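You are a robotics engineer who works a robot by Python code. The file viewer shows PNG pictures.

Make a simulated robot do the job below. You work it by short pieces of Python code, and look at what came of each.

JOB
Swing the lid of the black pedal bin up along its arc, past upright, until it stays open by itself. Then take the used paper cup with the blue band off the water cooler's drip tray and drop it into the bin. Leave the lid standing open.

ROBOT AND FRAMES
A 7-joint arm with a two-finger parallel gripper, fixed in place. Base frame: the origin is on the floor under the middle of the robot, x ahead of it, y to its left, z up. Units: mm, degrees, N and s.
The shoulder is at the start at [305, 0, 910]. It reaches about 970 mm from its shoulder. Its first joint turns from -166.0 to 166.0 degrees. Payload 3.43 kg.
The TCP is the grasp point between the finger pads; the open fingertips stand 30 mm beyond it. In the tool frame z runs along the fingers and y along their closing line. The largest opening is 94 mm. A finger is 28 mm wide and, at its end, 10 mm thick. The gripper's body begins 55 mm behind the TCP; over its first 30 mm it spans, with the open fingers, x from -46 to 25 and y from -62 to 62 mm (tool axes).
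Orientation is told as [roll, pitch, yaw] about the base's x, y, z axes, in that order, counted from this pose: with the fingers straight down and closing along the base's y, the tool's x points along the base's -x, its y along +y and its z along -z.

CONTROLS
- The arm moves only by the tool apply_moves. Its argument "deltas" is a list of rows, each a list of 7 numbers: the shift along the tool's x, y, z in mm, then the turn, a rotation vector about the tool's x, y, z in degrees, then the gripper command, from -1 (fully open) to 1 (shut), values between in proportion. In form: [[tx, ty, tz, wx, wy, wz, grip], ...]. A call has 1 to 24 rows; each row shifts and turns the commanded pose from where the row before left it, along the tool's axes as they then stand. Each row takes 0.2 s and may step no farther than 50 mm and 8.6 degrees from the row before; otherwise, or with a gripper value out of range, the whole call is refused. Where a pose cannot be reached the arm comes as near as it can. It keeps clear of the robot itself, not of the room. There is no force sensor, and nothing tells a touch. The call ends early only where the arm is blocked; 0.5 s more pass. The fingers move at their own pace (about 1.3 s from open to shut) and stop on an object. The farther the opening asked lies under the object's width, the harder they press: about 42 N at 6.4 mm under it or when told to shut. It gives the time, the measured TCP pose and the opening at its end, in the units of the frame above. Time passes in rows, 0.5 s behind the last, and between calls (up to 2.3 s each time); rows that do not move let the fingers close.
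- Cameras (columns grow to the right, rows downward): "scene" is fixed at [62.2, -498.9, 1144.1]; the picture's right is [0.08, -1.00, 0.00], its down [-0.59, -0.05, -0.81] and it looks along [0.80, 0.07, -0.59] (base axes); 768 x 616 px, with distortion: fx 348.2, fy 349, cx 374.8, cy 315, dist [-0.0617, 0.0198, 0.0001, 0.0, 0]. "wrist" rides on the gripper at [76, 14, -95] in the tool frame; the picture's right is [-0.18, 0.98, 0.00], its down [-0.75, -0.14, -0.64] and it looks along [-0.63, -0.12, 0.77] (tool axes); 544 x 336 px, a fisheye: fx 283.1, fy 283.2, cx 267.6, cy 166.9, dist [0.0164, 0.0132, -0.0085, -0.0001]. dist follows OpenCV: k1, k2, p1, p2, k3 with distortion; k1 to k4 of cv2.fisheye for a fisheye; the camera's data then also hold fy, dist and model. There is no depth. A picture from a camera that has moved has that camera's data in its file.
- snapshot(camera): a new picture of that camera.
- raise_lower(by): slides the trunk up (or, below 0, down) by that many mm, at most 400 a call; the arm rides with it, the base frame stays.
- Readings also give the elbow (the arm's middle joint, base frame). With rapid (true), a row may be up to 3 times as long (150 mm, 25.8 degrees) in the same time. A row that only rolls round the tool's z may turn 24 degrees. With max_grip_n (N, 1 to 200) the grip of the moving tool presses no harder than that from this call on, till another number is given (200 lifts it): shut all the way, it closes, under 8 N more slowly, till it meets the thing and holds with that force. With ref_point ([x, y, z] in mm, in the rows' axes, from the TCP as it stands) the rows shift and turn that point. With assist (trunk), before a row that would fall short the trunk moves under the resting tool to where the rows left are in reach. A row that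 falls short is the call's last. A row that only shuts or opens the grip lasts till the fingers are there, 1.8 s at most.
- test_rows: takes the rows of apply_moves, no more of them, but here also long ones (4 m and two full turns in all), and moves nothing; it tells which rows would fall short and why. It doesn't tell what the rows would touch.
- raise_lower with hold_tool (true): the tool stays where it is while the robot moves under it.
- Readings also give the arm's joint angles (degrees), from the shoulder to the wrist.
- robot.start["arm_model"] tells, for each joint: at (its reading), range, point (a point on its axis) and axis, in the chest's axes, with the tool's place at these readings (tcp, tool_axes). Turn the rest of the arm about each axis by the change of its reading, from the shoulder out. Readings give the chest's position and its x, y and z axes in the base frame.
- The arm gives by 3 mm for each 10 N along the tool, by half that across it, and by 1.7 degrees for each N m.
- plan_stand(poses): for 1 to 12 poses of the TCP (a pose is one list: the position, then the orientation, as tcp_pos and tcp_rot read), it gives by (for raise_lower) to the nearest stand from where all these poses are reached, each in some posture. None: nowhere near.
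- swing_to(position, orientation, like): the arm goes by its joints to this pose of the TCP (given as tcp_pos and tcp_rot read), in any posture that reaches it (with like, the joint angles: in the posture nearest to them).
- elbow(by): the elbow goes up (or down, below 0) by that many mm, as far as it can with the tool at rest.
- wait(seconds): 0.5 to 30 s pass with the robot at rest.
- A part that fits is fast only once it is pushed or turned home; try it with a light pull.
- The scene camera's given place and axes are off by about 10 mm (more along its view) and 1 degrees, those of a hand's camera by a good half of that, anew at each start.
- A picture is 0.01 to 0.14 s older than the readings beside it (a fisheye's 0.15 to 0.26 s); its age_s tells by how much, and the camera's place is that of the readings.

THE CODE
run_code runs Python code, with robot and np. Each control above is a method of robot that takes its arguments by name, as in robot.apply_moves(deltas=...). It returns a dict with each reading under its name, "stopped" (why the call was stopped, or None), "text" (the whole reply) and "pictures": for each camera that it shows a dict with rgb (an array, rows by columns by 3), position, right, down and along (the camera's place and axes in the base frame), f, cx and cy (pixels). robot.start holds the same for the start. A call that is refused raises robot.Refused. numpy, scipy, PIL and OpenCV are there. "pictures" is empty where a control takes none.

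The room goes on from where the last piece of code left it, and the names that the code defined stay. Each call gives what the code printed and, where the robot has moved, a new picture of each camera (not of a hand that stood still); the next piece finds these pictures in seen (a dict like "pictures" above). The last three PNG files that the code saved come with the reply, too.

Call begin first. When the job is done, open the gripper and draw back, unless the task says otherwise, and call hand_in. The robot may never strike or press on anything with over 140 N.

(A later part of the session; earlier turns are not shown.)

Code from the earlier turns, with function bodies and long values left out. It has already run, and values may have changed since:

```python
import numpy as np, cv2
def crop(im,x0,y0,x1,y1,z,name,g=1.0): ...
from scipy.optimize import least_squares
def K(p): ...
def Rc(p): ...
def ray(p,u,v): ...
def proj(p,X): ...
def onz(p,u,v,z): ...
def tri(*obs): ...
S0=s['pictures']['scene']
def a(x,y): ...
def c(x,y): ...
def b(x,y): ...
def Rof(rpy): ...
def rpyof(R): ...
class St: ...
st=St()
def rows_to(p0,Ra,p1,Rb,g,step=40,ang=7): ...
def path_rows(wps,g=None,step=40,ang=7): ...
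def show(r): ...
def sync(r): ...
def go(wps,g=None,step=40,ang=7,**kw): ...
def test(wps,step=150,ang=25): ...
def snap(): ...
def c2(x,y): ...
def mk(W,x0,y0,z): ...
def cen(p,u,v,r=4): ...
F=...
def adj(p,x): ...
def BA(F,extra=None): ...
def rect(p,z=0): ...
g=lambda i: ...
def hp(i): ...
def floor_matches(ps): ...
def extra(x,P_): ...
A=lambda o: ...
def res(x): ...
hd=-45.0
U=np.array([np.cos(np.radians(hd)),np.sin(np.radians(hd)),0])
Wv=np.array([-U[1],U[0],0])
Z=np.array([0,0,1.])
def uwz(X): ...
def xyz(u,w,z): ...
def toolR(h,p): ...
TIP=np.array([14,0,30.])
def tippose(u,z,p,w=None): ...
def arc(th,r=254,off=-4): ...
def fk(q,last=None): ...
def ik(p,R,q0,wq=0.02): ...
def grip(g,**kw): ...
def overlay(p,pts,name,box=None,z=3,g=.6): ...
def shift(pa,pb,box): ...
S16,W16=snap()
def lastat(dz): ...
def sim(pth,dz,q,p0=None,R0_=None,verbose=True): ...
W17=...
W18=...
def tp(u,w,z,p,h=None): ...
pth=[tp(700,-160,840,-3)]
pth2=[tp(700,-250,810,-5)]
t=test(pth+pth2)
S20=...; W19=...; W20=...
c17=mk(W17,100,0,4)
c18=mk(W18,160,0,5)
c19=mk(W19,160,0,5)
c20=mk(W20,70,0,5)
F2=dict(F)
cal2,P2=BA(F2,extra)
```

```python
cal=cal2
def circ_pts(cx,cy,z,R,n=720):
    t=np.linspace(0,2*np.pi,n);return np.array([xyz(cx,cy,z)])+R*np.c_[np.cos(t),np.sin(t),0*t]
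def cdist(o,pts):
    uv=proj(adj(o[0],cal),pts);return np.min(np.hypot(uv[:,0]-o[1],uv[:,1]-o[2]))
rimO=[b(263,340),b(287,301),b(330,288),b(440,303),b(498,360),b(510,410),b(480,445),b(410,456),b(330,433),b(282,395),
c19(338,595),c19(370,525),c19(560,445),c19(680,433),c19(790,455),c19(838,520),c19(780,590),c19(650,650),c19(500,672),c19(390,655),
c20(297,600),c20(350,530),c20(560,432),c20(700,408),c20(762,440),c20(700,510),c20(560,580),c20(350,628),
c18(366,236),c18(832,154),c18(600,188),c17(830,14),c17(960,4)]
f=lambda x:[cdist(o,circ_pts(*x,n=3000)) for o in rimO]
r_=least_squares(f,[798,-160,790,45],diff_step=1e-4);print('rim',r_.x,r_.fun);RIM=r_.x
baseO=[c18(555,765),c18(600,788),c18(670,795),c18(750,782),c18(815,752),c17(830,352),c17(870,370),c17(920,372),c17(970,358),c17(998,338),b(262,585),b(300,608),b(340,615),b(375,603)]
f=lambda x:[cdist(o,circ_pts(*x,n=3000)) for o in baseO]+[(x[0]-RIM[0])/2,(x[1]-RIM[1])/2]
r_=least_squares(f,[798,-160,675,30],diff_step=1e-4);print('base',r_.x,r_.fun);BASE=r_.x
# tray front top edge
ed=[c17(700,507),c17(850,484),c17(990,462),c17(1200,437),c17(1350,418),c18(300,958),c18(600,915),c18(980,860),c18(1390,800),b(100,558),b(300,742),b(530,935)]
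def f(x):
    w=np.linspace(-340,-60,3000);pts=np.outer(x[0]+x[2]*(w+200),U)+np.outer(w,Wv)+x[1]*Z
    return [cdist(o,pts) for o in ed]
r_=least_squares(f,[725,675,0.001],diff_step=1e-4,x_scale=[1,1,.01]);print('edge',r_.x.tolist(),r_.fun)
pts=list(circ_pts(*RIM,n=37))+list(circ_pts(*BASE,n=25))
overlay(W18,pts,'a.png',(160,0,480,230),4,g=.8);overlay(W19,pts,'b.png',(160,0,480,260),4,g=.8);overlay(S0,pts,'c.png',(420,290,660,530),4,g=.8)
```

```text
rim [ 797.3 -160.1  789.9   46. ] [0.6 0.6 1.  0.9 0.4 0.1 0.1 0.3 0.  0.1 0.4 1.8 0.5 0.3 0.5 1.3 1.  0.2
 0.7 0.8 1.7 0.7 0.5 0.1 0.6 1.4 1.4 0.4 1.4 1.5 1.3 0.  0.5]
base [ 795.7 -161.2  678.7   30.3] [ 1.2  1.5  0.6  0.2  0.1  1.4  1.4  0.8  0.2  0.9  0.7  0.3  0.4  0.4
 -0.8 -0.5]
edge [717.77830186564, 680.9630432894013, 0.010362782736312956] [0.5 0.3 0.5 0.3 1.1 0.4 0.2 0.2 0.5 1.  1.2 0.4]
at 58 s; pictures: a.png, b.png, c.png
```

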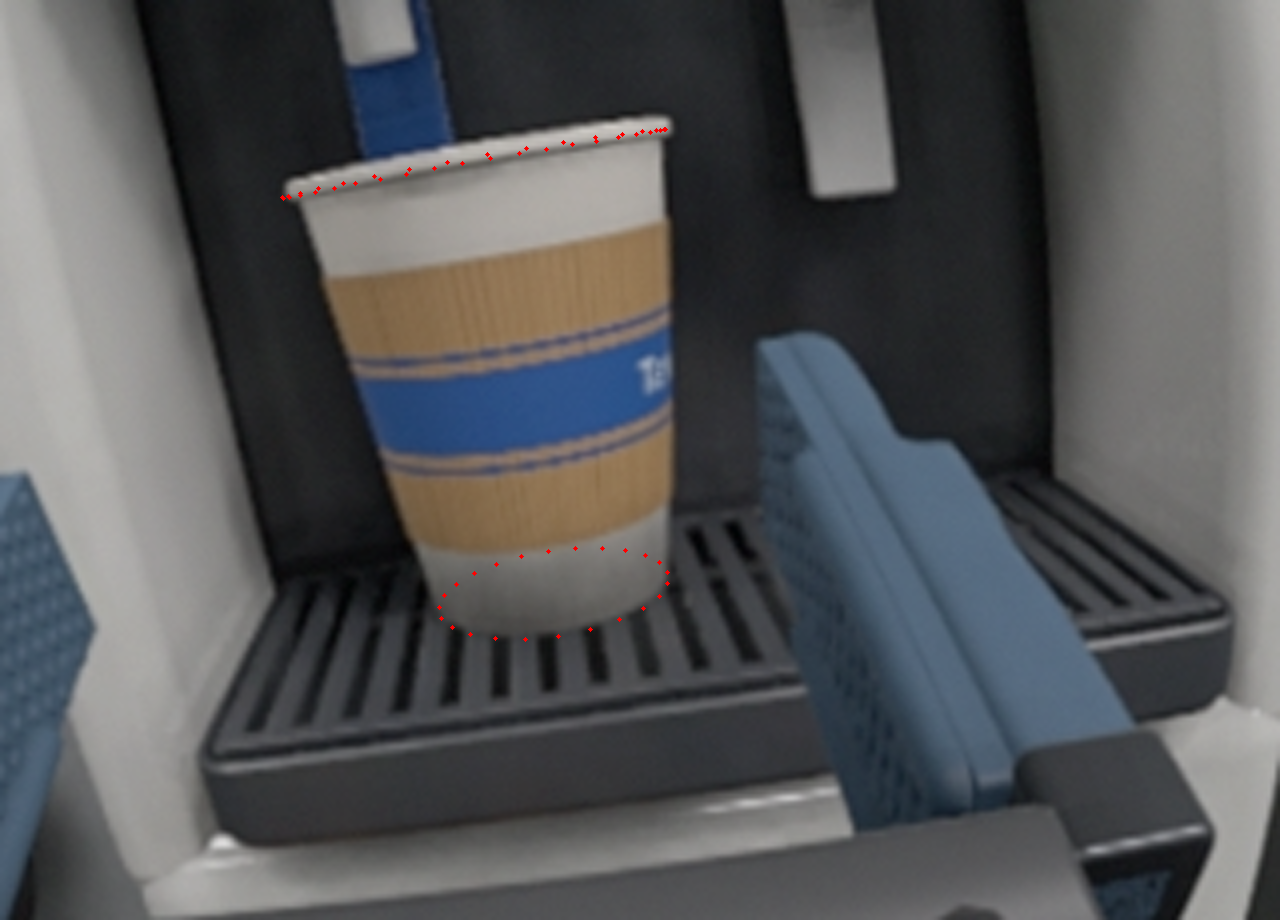

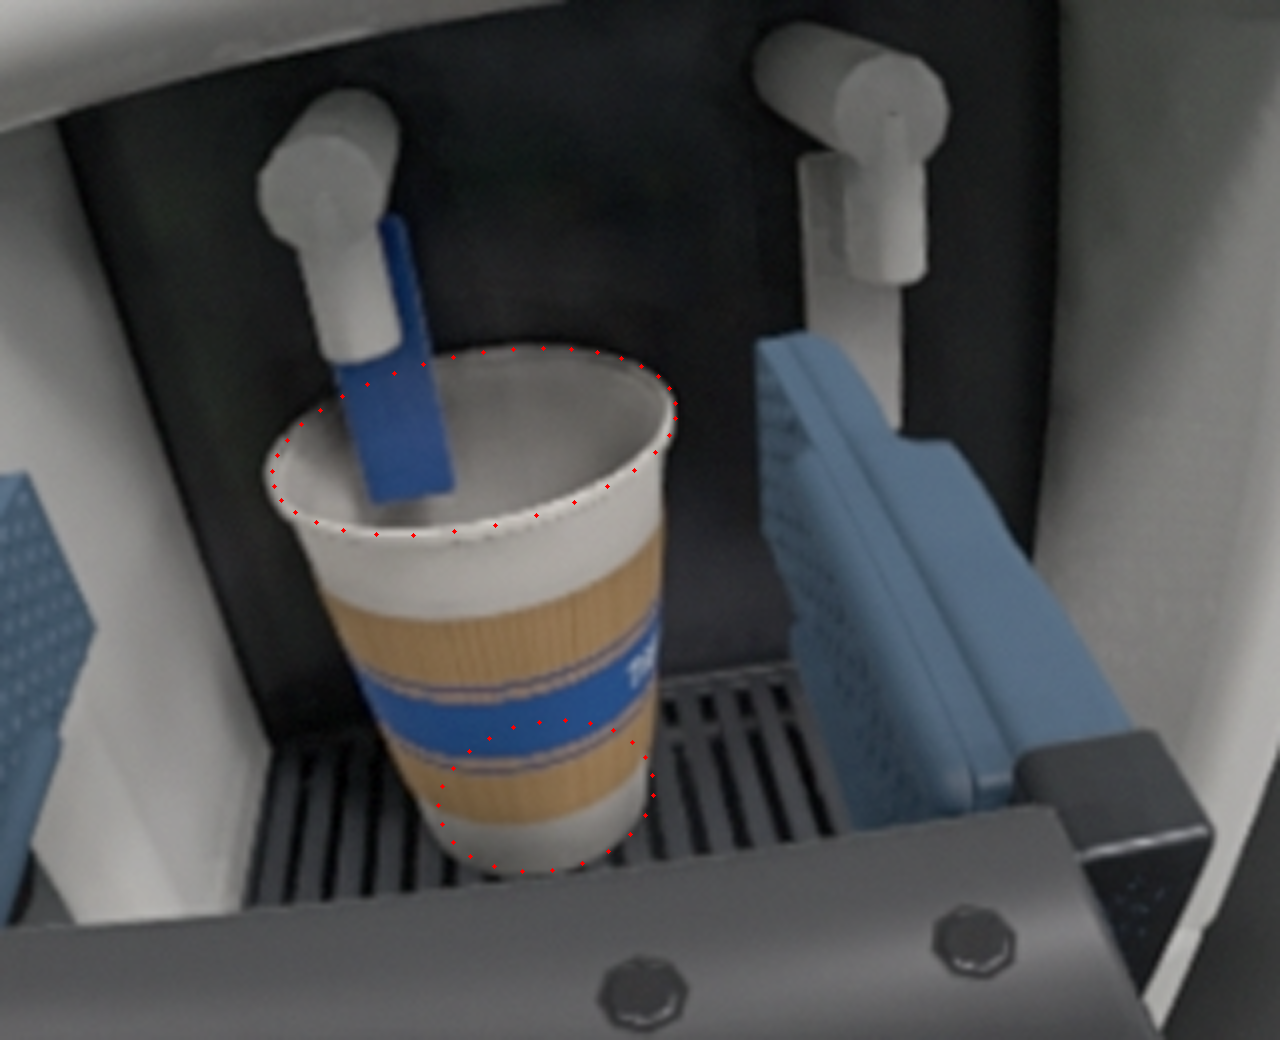

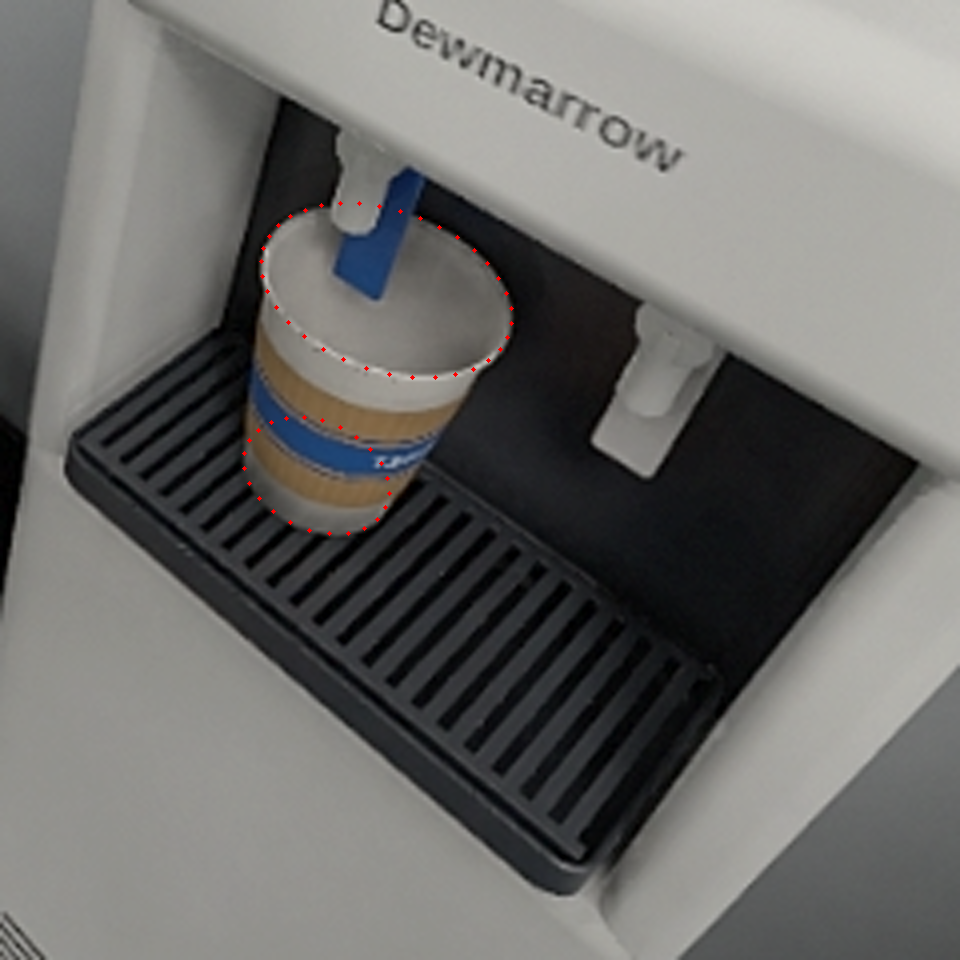

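```python
# obstacles in (u,w,z)
pad=np.array([[814+(z-765)*6/70+du,w,z] for z in np.arange(765,836,2.) for w in np.linspace(-152.5,-131,6) for du in (0,5)])
sp=np.array([[789.5+9.5*np.cos(t),-143+9.5*np.sin(t),z] for z in np.arange(816,850,4.) for t in np.linspace(0,6.28,16)])
def Ra(a_):
    t=np.radians(a_);return np.array([[np.cos(t),0,np.sin(t)],[0,1,0],[-np.sin(t),0,np.cos(t)]])
def shell(pts,c_,a_):
    q=(pts-c_)@Ra(a_);rh=np.c_[np.hypot(q[:,0],q[:,1]),q[:,2]]
    p0,p1=np.array([30.,0]),np.array([44.,112]);d=p1-p0;t=np.clip((rh-p0)@d/(d@d),0,1)
    return min(np.linalg.norm(rh-p0-t[:,None]*d,axis=1).min()-.5,np.linalg.norm(rh-[45.5,111.5],axis=1).min()-2)
def clear(c_,a_):
    t=np.radians(a_)
    return np.array([shell(pad,c_,a_),shell(sp,c_,a_),c_[2]-30.5*np.sin(t)-679,844.5-(c_[0]+47.5*np.cos(t)+112*np.sin(t))])
print(clear(np.array([797,-160.5,679]),0))
CW=-149
plan=[]
for a_ in (0,5,10,15,20,25,30,35,40,44):
    t=np.radians(a_);cz=679+4.5+30.5*np.sin(t);best=[]
    ub=844.5-(47.5*np.cos(t)+112*np.sin(t))
    for cu in np.arange(ub-22,ub,.5):
        k=clear(np.array([cu,CW,cz]),a_);best.append((min(k[0],k[1],k[3]),cu,k))
    m,cu,k=max(best,key=lambda x:x[0]);plan.append((a_,cu,cz));print(a_,round(cu,1),round(cz,1),k)
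for du in (0,5,10,15,20,25,30,40,50,60):
    print(du,clear(np.array([plan[-1][1]-du,CW,plan[-1][2]]),44))
crop(S20['rgb'],380,420,600,616,5,'a.png',.6);crop(S16['rgb'],200,240,340,340,7,'b.png',.6)
```

```text
[ 3.4 28.6  0.   0. ]
0 791.0 683.5 [ 6.3 34.5  4.5  6. ]
5 782.4 686.2 [ 5.1 31.8  4.5  5. ]
10 774.3 688.8 [ 4.1 28.7  4.5  4. ]
15 766.1 691.4 [ 3.3 25.9  4.5  3.5]
20 758.6 693.9 [ 3.3 22.9  4.5  3. ]
25 750.6 696.4 [ 3.3 20.5  4.5  3.5]
30 743.4 698.8 [ 4.3 17.5  4.5  4. ]
35 735.8 701.0 [ 5.8 14.9  4.5  5.5]
40 728.1 703.1 [ 7.8 12.6  4.5  8. ]
44 722.0 704.7 [10.1 10.8  4.5 10.5]
0 [10.1 10.8  4.5 10.5]
5 [ 7.6 15.7  4.5 15.5]
10 [ 6.7 20.7  4.5 20.5]
15 [ 6.7 25.6  4.5 25.5]
20 [ 8.1 30.4  4.5 30.5]
25 [11.1 35.2  4.5 35.5]
30 [14.6 39.9  4.5 40.5]
40 [22.7 48.   4.5 50.5]
50 [31.9 54.1  4.5 60.5]
60 [41.4 58.3  4.5 70.5]
at 58 s; pictures: a.png, b.png
```

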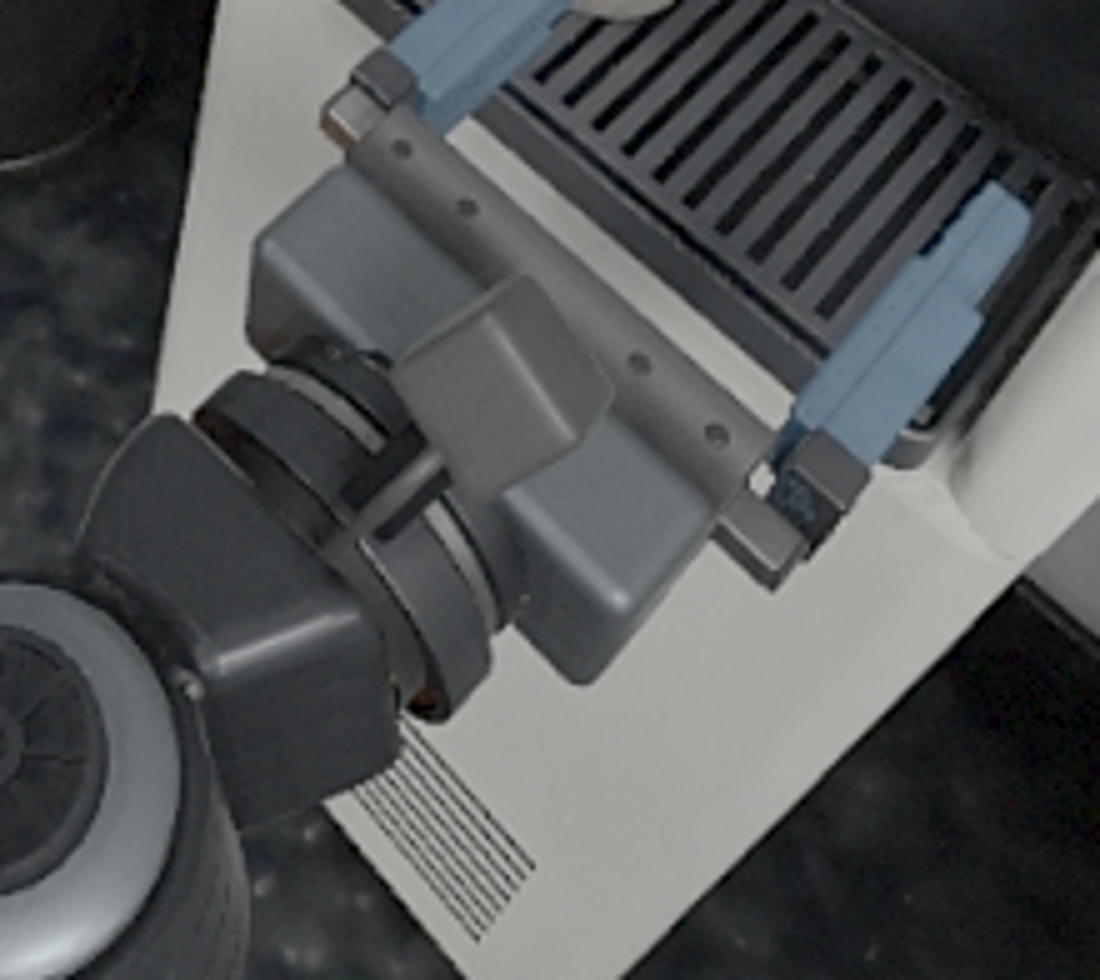

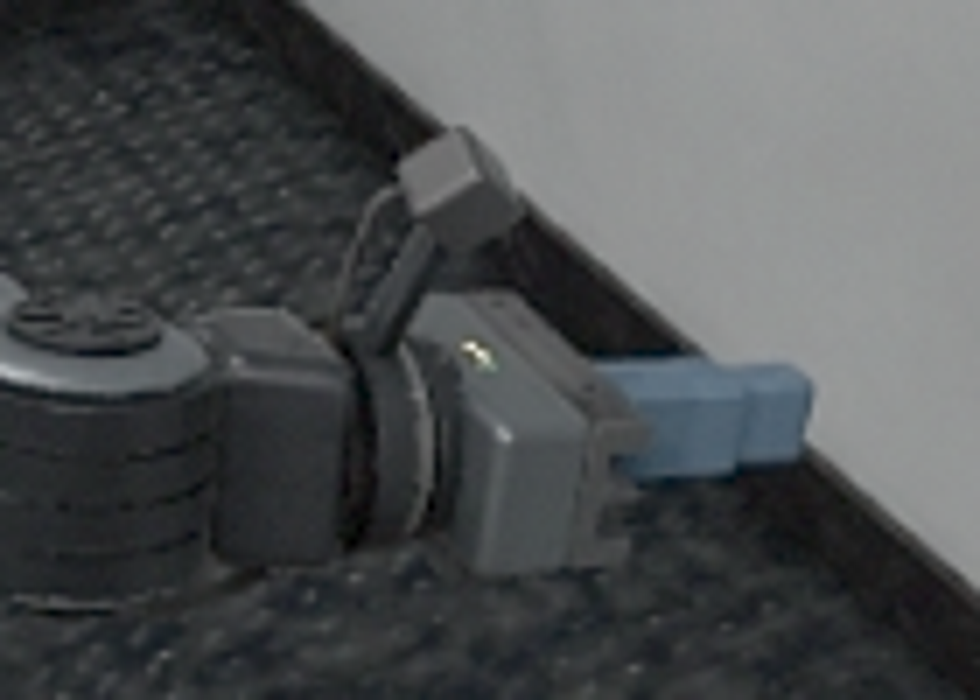

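```python
ed=[c19(10,163),c19(230,100),c19(480,37),c19(690,5),b(200,138),b(500,307),b(800,477)]
def f(x):
    w=np.linspace(-340,-60,3000);pts=np.outer(x[0]+0*w,U)+np.outer(w,Wv)+x[1]*Z
    return [cdist(o,pts) for o in ed]
r_=least_squares(f,[745,876],diff_step=1e-4);print('top edge',r_.x,r_.fun)
GP,GH,GO=-10,73,14
def cup2tool(cu,cw,cz,a_):
    g=np.array([cu,cw,cz])+Ra(a_)@[0,0,GH];R=toolR(hd,GP+a_)
    return xyz(*g)-R@[0,0,GO],R
grasp=cup2tool(797,-160.5,679,0)
out=[(795,-155,682.5,0)]+[(cu,CW,cz,a_) for a_,cu,cz in plan[:-1]]+[(722,CW,704,42),(714,CW,705,44),(704,CW,705,45),(690,CW,705,45),(660,CW,705,45)]
for o in [(797,-160.5,679,0)]+out:
    p,R=cup2tool(*o);print(np.array(o),clear(np.array(o[:3]),o[3]),'cam',uwz(p+R@[76,14,-95]),'body',uwz(p+R@[-46,0,-55]),uwz(p+R@[-46,0,-85]))
pg,Rg=grasp
pre=[(pg-U*130+Z*10,Rg),(pg-U*90,Rg)]
test(pre+[grasp]+[cup2tool(*o) for o in out])
sim(pre+[grasp]+[cup2tool(*o) for o in out[::3]],0,st.last['joint angles'])
```

```text
top edge [745.4 882.7] [0.3 0.2 0.6 0.6 1.1 0.1 0.9]
[ 797.  -160.5  679.     0. ] [ 3.4 28.6  0.   0. ] cam [ 676.5 -174.5  807.9] body [ 737.  -160.5  694.7] [ 707.5 -160.5  689.5]
[ 795.  -155.   682.5    0. ] [ 5.8 29.7  3.5  2. ] cam [ 674.5 -169.   811.4] body [ 735.  -155.   698.2] [ 705.5 -155.   693. ]
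[ 791.  -149.   683.5    0. ] [ 6.3 34.5  4.5  6. ] cam [ 670.5 -163.   812.4] body [ 731.  -149.   699.2] [ 701.5 -149.   694. ]
[ 782.4 -149.   686.2    5. ] [ 5.1 31.8  4.5  5. ] cam [ 673.6 -163.   825.1] body [ 724.1 -149.   707. ] [ 694.2 -149.   704.4]
[ 774.3 -149.   688.8   10. ] [ 4.1 28.7  4.5  4. ] cam [ 677.9 -163.   836.7] body [ 717.9 -149.   714.7] [ 687.9 -149.   714.7]
[ 766.1 -149.   691.4   15. ] [ 3.3 25.9  4.5  3.5] cam [ 683.1 -163.   847.1] body [ 712.3 -149.   722.1] [ 682.4 -149.   724.7]
[ 758.6 -149.   693.9   20. ] [ 3.3 22.9  4.5  3. ] cam [ 689.4 -163.   856.3] body [ 707.6 -149.   729.2] [ 678.  -149.   734.4]
[ 750.6 -149.   696.4   25. ] [ 3.3 20.5  4.5  3.5] cam [ 695.9 -163.   864.2] body [ 702.9 -149.   736. ] [ 673.9 -149.   743.7]
[ 743.4 -149.   698.8   30. ] [ 4.3 17.5  4.5  4. ] cam [ 703.4 -163.   870.7] body [ 699.3 -149.   742.3] [ 671.1 -149.   752.6]
[ 735.8 -149.   701.    35. ] [ 5.8 14.9  4.5  5.5] cam [ 711.1 -163.   875.7] body [ 695.7 -149.   748.3] [ 668.6 -149.   760.9]
[ 728.1 -149.   703.1   40. ] [ 7.8 12.6  4.5  8. ] cam [ 718.6 -163.   879.3] body [ 692.3 -149.   753.7] [ 666.3 -149.   768.7]
[ 722 -149  704   42] [ 7.1 14.7  4.6 12.3] cam [ 718.7 -163.   880.5] body [ 688.  -149.   755.8] [ 662.5 -149.   771.7]
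[ 714 -149  705   44] [ 6.5 18.7  4.8 18.5] cam [ 716.8 -163.   881.5] body [ 681.8 -149.   758. ] [ 656.9 -149.   774.7]
[ 704 -149  705   45] [ 8.5 26.7  4.4 27.7] cam [ 709.9 -163.   881.4] body [ 672.7 -149.   758.5] [ 648.1 -149.   775.7]
[ 690 -149  705   45] [16.6 40.1  4.4 41.7] cam [ 695.9 -163.   881.4] body [ 658.7 -149.   758.5] [ 634.1 -149.   775.7]
[ 660 -149  705   45] [43.  59.8  4.4 71.7] cam [ 665.9 -163.   881.4] body [ 628.7 -149.   758.5] [ 604.1 -149.   775.7]
18 every row is in reach
[-33.3 -10.1 129.4  95.5 101.  -49.   97.1] 0.0 [225.3 116.4 688.5]
[-40.1 -14.3 129.2  89.9 106.2 -42.5  92.3] 0.0 [234.8  90.3 696.4]
[-57.6 -23.7 133.7  77.9 118.4 -32.3  82.7] 0.0 [283.4  40.  722.6]
[-56.6 -23.  132.7  79.7 116.9 -31.7  84.3] 0.0 [279.9  43.4 720.3]
[-46.8 -25.9 120.2  88.4  91.3 -28.6 113.9] 0.0 [254.8  23.6 726.7]
[-45.9 -29.9 118.6  94.9  62.1 -39.7 145.9] 0.0 [252.5  -0.4 740.6]
[-48.1 -35.5 118.4  97.3  51.  -54.6 161.2] 0.0 [262.7 -31.2 763.7]
[-46.3 -36.3 117.4  99.8  49.7 -60.7 163.7] 0.0 [255.3 -36.4 766.7]
at 58 s; pictures: scene, wrist
```

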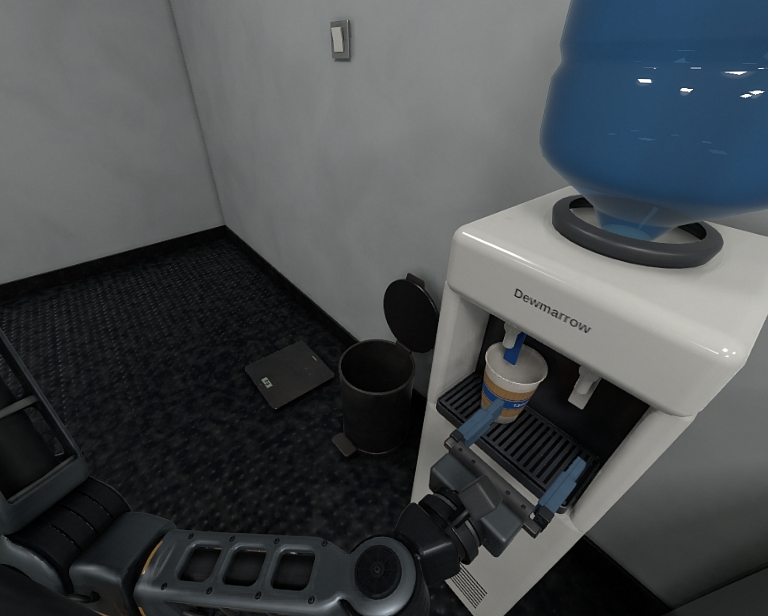

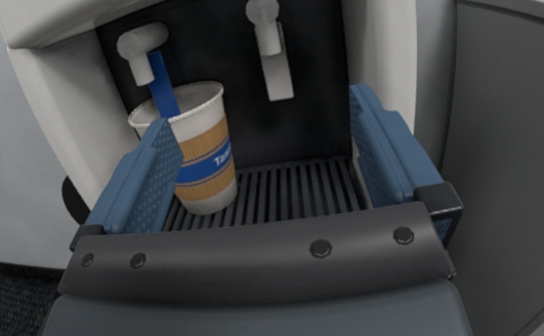

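```python
carry=[cup2tool(640,-120,705,20),cup2tool(640,0,680,15),cup2tool(680,150,640,15),cup2tool(800,299,560,20)]
test(pre+[grasp]+[cup2tool(*o) for o in out[::3]]+carry)
for q0 in (st.last['joint angles'],[30,25,90,106,59,-84,105],[40,40,80,106,49,-90,105]):
    print();sim(pre+[grasp]+[cup2tool(*o) for o in out[::3]]+carry,0,q0,*pre[0])
```

```text
14 every row is in reach

[-34.2  -9.9 130.6  95.5 100.7 -49.2  97.1] 0.0 [226.5 117.3 688.3]
[-40.9 -14.1 130.2  89.9 105.9 -42.8  92.5] 0.0 [236.   91.5 696.1]
[-58.  -23.5 134.3  77.9 117.9 -32.5  83. ] 0.0 [284.2  41.2 722.2]
[-57.1 -22.9 133.4  79.7 116.4 -32.   84.5] 0.0 [280.7  44.6 719.9]
[-47.5 -25.4 121.5  88.4  90.6 -29.2 114. ] 0.0 [256.6  26.5 725.4]
[-46.5 -29.3 119.9  94.9  61.9 -40.4 145.4] 0.0 [254.6   2.9 738.8]
[-48.7 -34.9 119.5  97.3  50.8 -55.2 160.6] 0.0 [264.7 -28.  761.5]
[-46.9 -35.7 118.6  99.8  49.4 -61.3 163.1] 0.0 [257.5 -33.  764.3]
[-23.7  -9.8 117.7 112.2  65.9 -56.9 131. ] 0.0 [215.9 122.7 686.8]
[-26.5  19.4 129.  121.6  60.5 -67.5 112.3] 0.0 [278.8 311.2 692.6]
[-38.4  38.3 132.1 120.8  55.  -57.3  96.2] 0.0 [270.1 440.3 748.5]
[-31.3  44.  114.1  93.7  51.8 -33.4  80.3] 0.0 [313.2 468.  779.8]

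[ 39.2  28.9  90.   95.5  70.6 -86.1  94.2] 0.0 [412.9 196.6 728.2]
[ 40.8  31.6  87.2  89.9  68.4 -83.2  90.2] 0.0 [429.7 192.5 738.5]
[ 45.1  38.6  81.2  77.9  63.1 -76.7  83.4] 0.0 [470.9 176.7 769.6]
[ 43.6  38.2  81.8  79.7  63.2 -76.6  84.4] 0.0 [469.2 183.2 767.5]
[ 41.   36.7  79.7  88.4  52.6 -76.8  95. ] 0.0 [463.6 194.7 762.1]
[ 42.   37.3  74.2  94.9  35.4 -81.6 106.4] 0.0 [469.1 191.7 766.7]
[ 44.5  39.   67.6  97.3  19.1 -88.7 113.7] 0.0 [480.6 182.2 777.2]
[ 45.2  38.5  66.2  99.8  15.2 -92.9 115.4] 0.0 [477.8 179.4 775.1]
[ 30.3  28.7  90.8 112.2  49.  -90.5 109.2] 0.0 [411.6 227.  727.2]
[ -0.3  37.8 120.8 121.6  52.5 -87.7  98.7] 0.0 [401.1 356.4 750. ]
[-19.2  53.6 132.9 120.8  50.5 -75.6  81.3] 0.0 [375.2 481.1 820.5]
[-19.   60.6 126.9  93.7  49.1 -50.2  59.9] 0.0 [391.6 507.2 862.4]

[ 39.7  34.3  95.1  95.5  65.9 -91.6  92. ] 0.0 [441.8 197.9 746. ]
[ 40.8  36.3  92.6  89.9  63.7 -88.1  88.1] 0.0 [454.6 194.4 755.3]
[ 44.5  42.3  86.7  77.9  58.8 -80.4  81.3] 0.0 [488.1 179.2 784.4]
[ 43.1  42.   87.3  79.7  58.9 -80.4  82.2] 0.0 [487.3 186.  782.8]
[ 40.1  41.   85.3  88.4  48.8 -80.5  91.9] 0.0 [483.9 199.7 778.7]
[ 40.5  41.3  79.6  94.9  32.2 -84.1 102.6] 0.0 [488.2 198.8 782.6]
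[ 42.6  42.5  72.7  97.3  16.  -89.9 109.8] 0.0 [496.9 190.5 791.5]
[ 43.1  41.8  71.2  99.8  12.  -93.9 111.5] 0.0 [494.  187.9 788.9]
[ 31.   35.3  95.4 112.2  44.6 -95.8 104.2] 0.0 [447.2 233.8 749.7]
[  4.2  42.6 121.3 121.6  49.7 -92.6  94.7] 0.0 [432.  359.1 770.7]
[-15.   57.3 134.  120.8  48.8 -79.8  77.6] 0.0 [401.5 482.5 840.2]
[-16.   64.  130.1  93.7  47.5 -53.8  55.8] 0.0 [411.5 508.1 881.5]
at 58 s; pictures: scene, wrist
```

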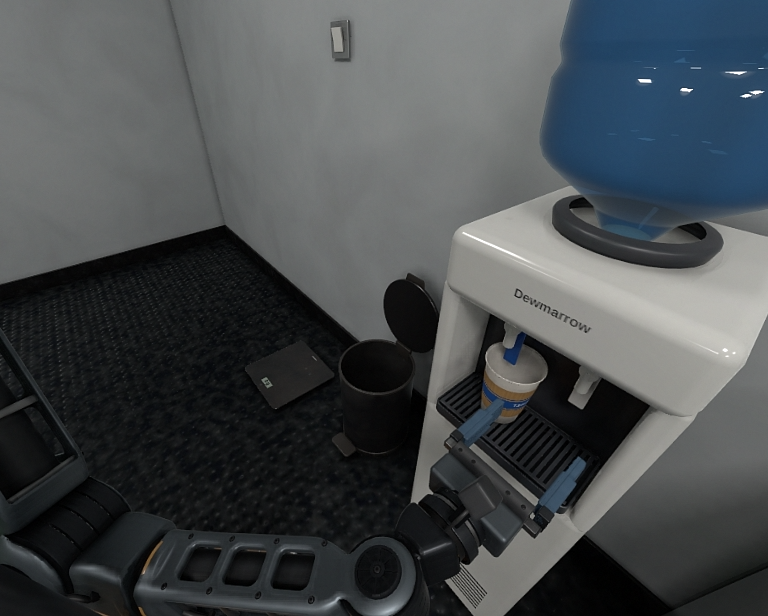

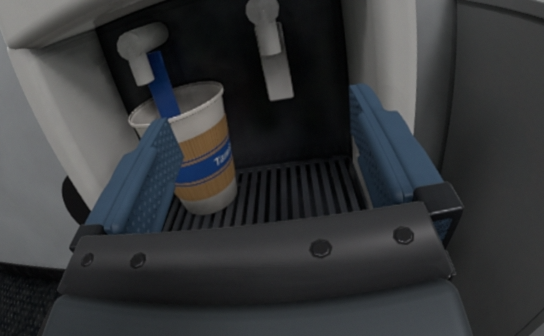

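```python
r=go(pre,step=25)
S21,W21=snap()
pts=list(circ_pts(*RIM,n=37))+list(circ_pts(*BASE,n=25))
overlay(W21,pts,'a.png',(140,0,420,220),5,g=.8)
print(uwz(r['tcp_pos']))
```

```text
t 59.5 tcp [377.0, -601.1, 751.4] [-179.8, 79.7, -45.1] open 94.0 q [-33.4, -15.8, 120.2, 90.9, 109.5, -39.7, 91.3] elbow [215.0, -100.3, 699.6] trunk [-196.0, 294.0] stopped None
 err [0.3 2.6 1.8] [-0.3  0.3 -0. ]
[ 691.6 -158.5  751.4]
at 60 s; pictures: scene, wrist, a.png
```

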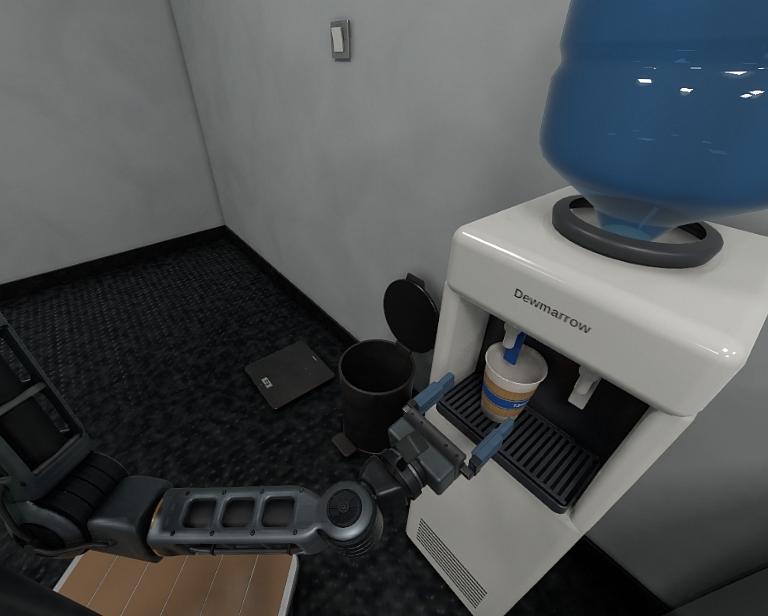

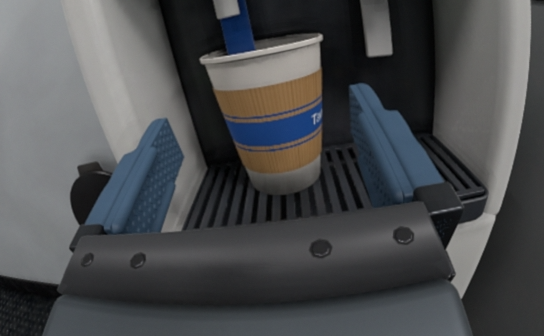

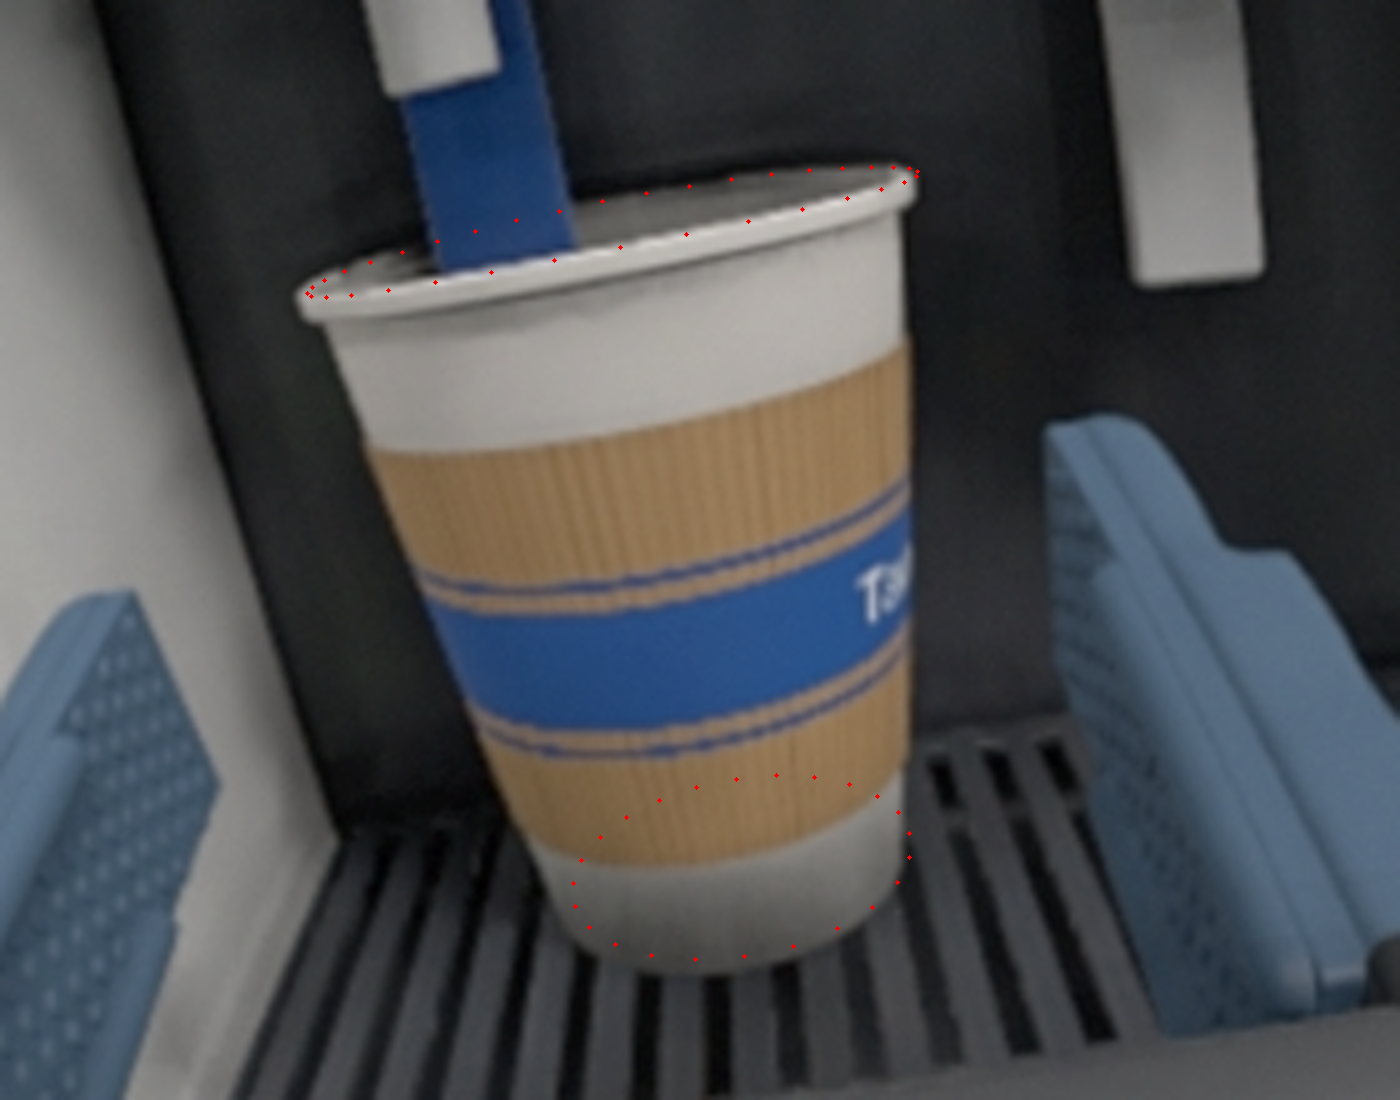

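```python
sync(r)
r=go([(pg-U*32,Rg)],step=15)
S22,W22=snap()
overlay(W22,pts,'a.png',(130,0,410,220),5,g=.8);overlay(S22,[],'b.png',(400,300,620,520),5,g=.8)
print(uwz(r['tcp_pos']))
```

```text
t 60.8 tcp [416.7, -645.4, 750.2] [177.9, 80.0, -46.8] open 94.0 q [-46.4, -22.9, 123.7, 82.7, 118.9, -32.9, 84.3] elbow [208.6, -150.3, 719.2] trunk [-196.0, 294.0] stopped None
 err [-1.  -0.7  0.6] [ 0.3 -0.  -0.3]
[ 751.  -161.7  750.2]
at 61 s; pictures: scene, wrist, a.png, b.png
```

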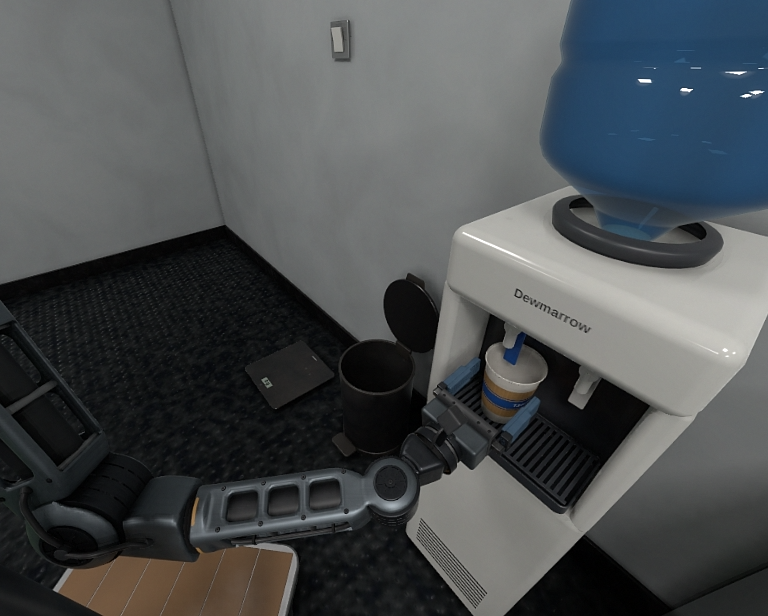

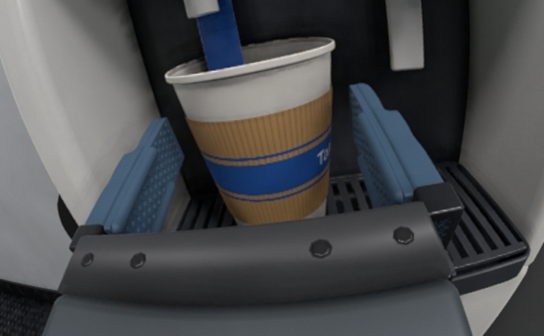

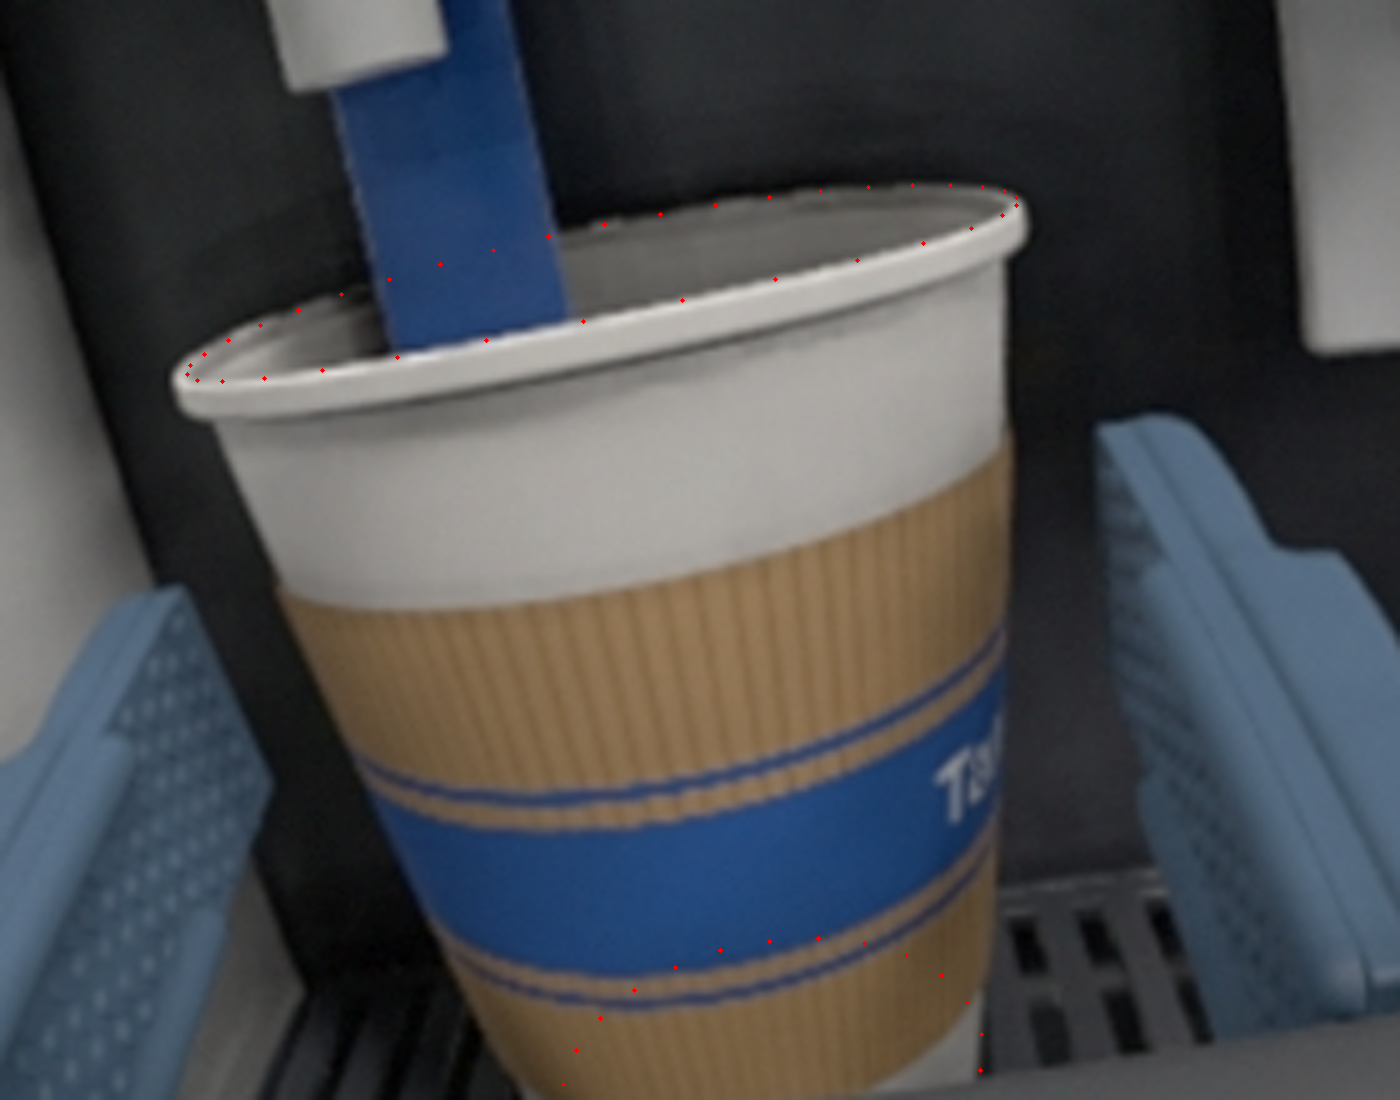

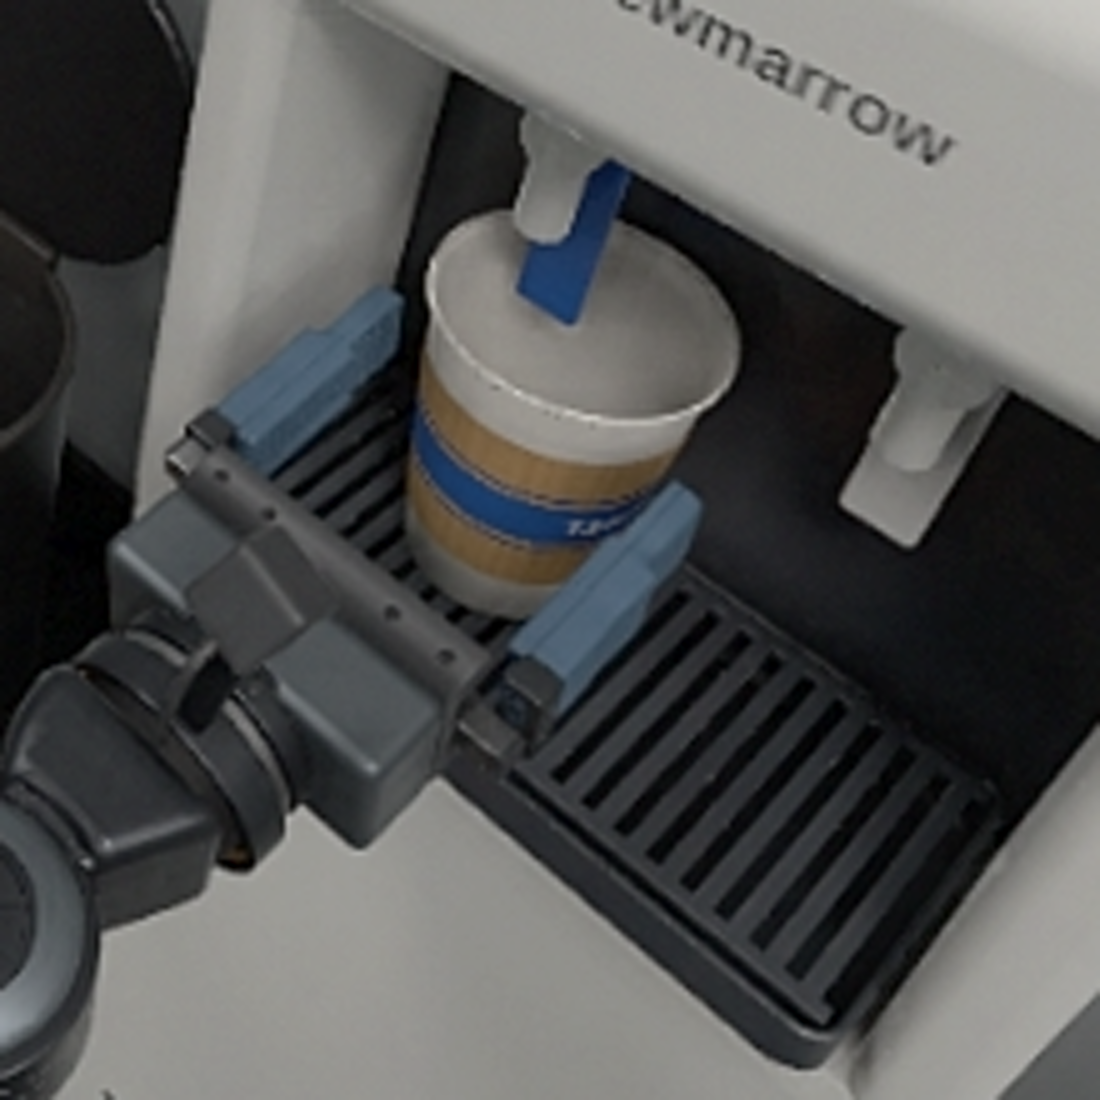

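```python
r=go([(pg+Wv*0.5,Rg)],step=8)
S23,W23=snap()
overlay(W23,pts,'a.png',(120,0,400,230),5,g=.8);overlay(S23,[],'b.png',(400,300,620,520),5,g=.8)
print(uwz(r['tcp_pos']))
```

```text
t 62.3 tcp [440.1, -667.8, 751.0] [178.0, 80.0, -46.7] open 94.0 q [-53.4, -25.6, 126.7, 78.1, 123.5, -30.4, 80.2] elbow [214.7, -174.5, 725.1] trunk [-196.0, 294.0] stopped None
 err [-0.6 -0.8  1.4] [ 0.3 -0.  -0.3]
[ 783.4 -161.   751. ]
at 62 s; pictures: scene, wrist, a.png, b.png
```

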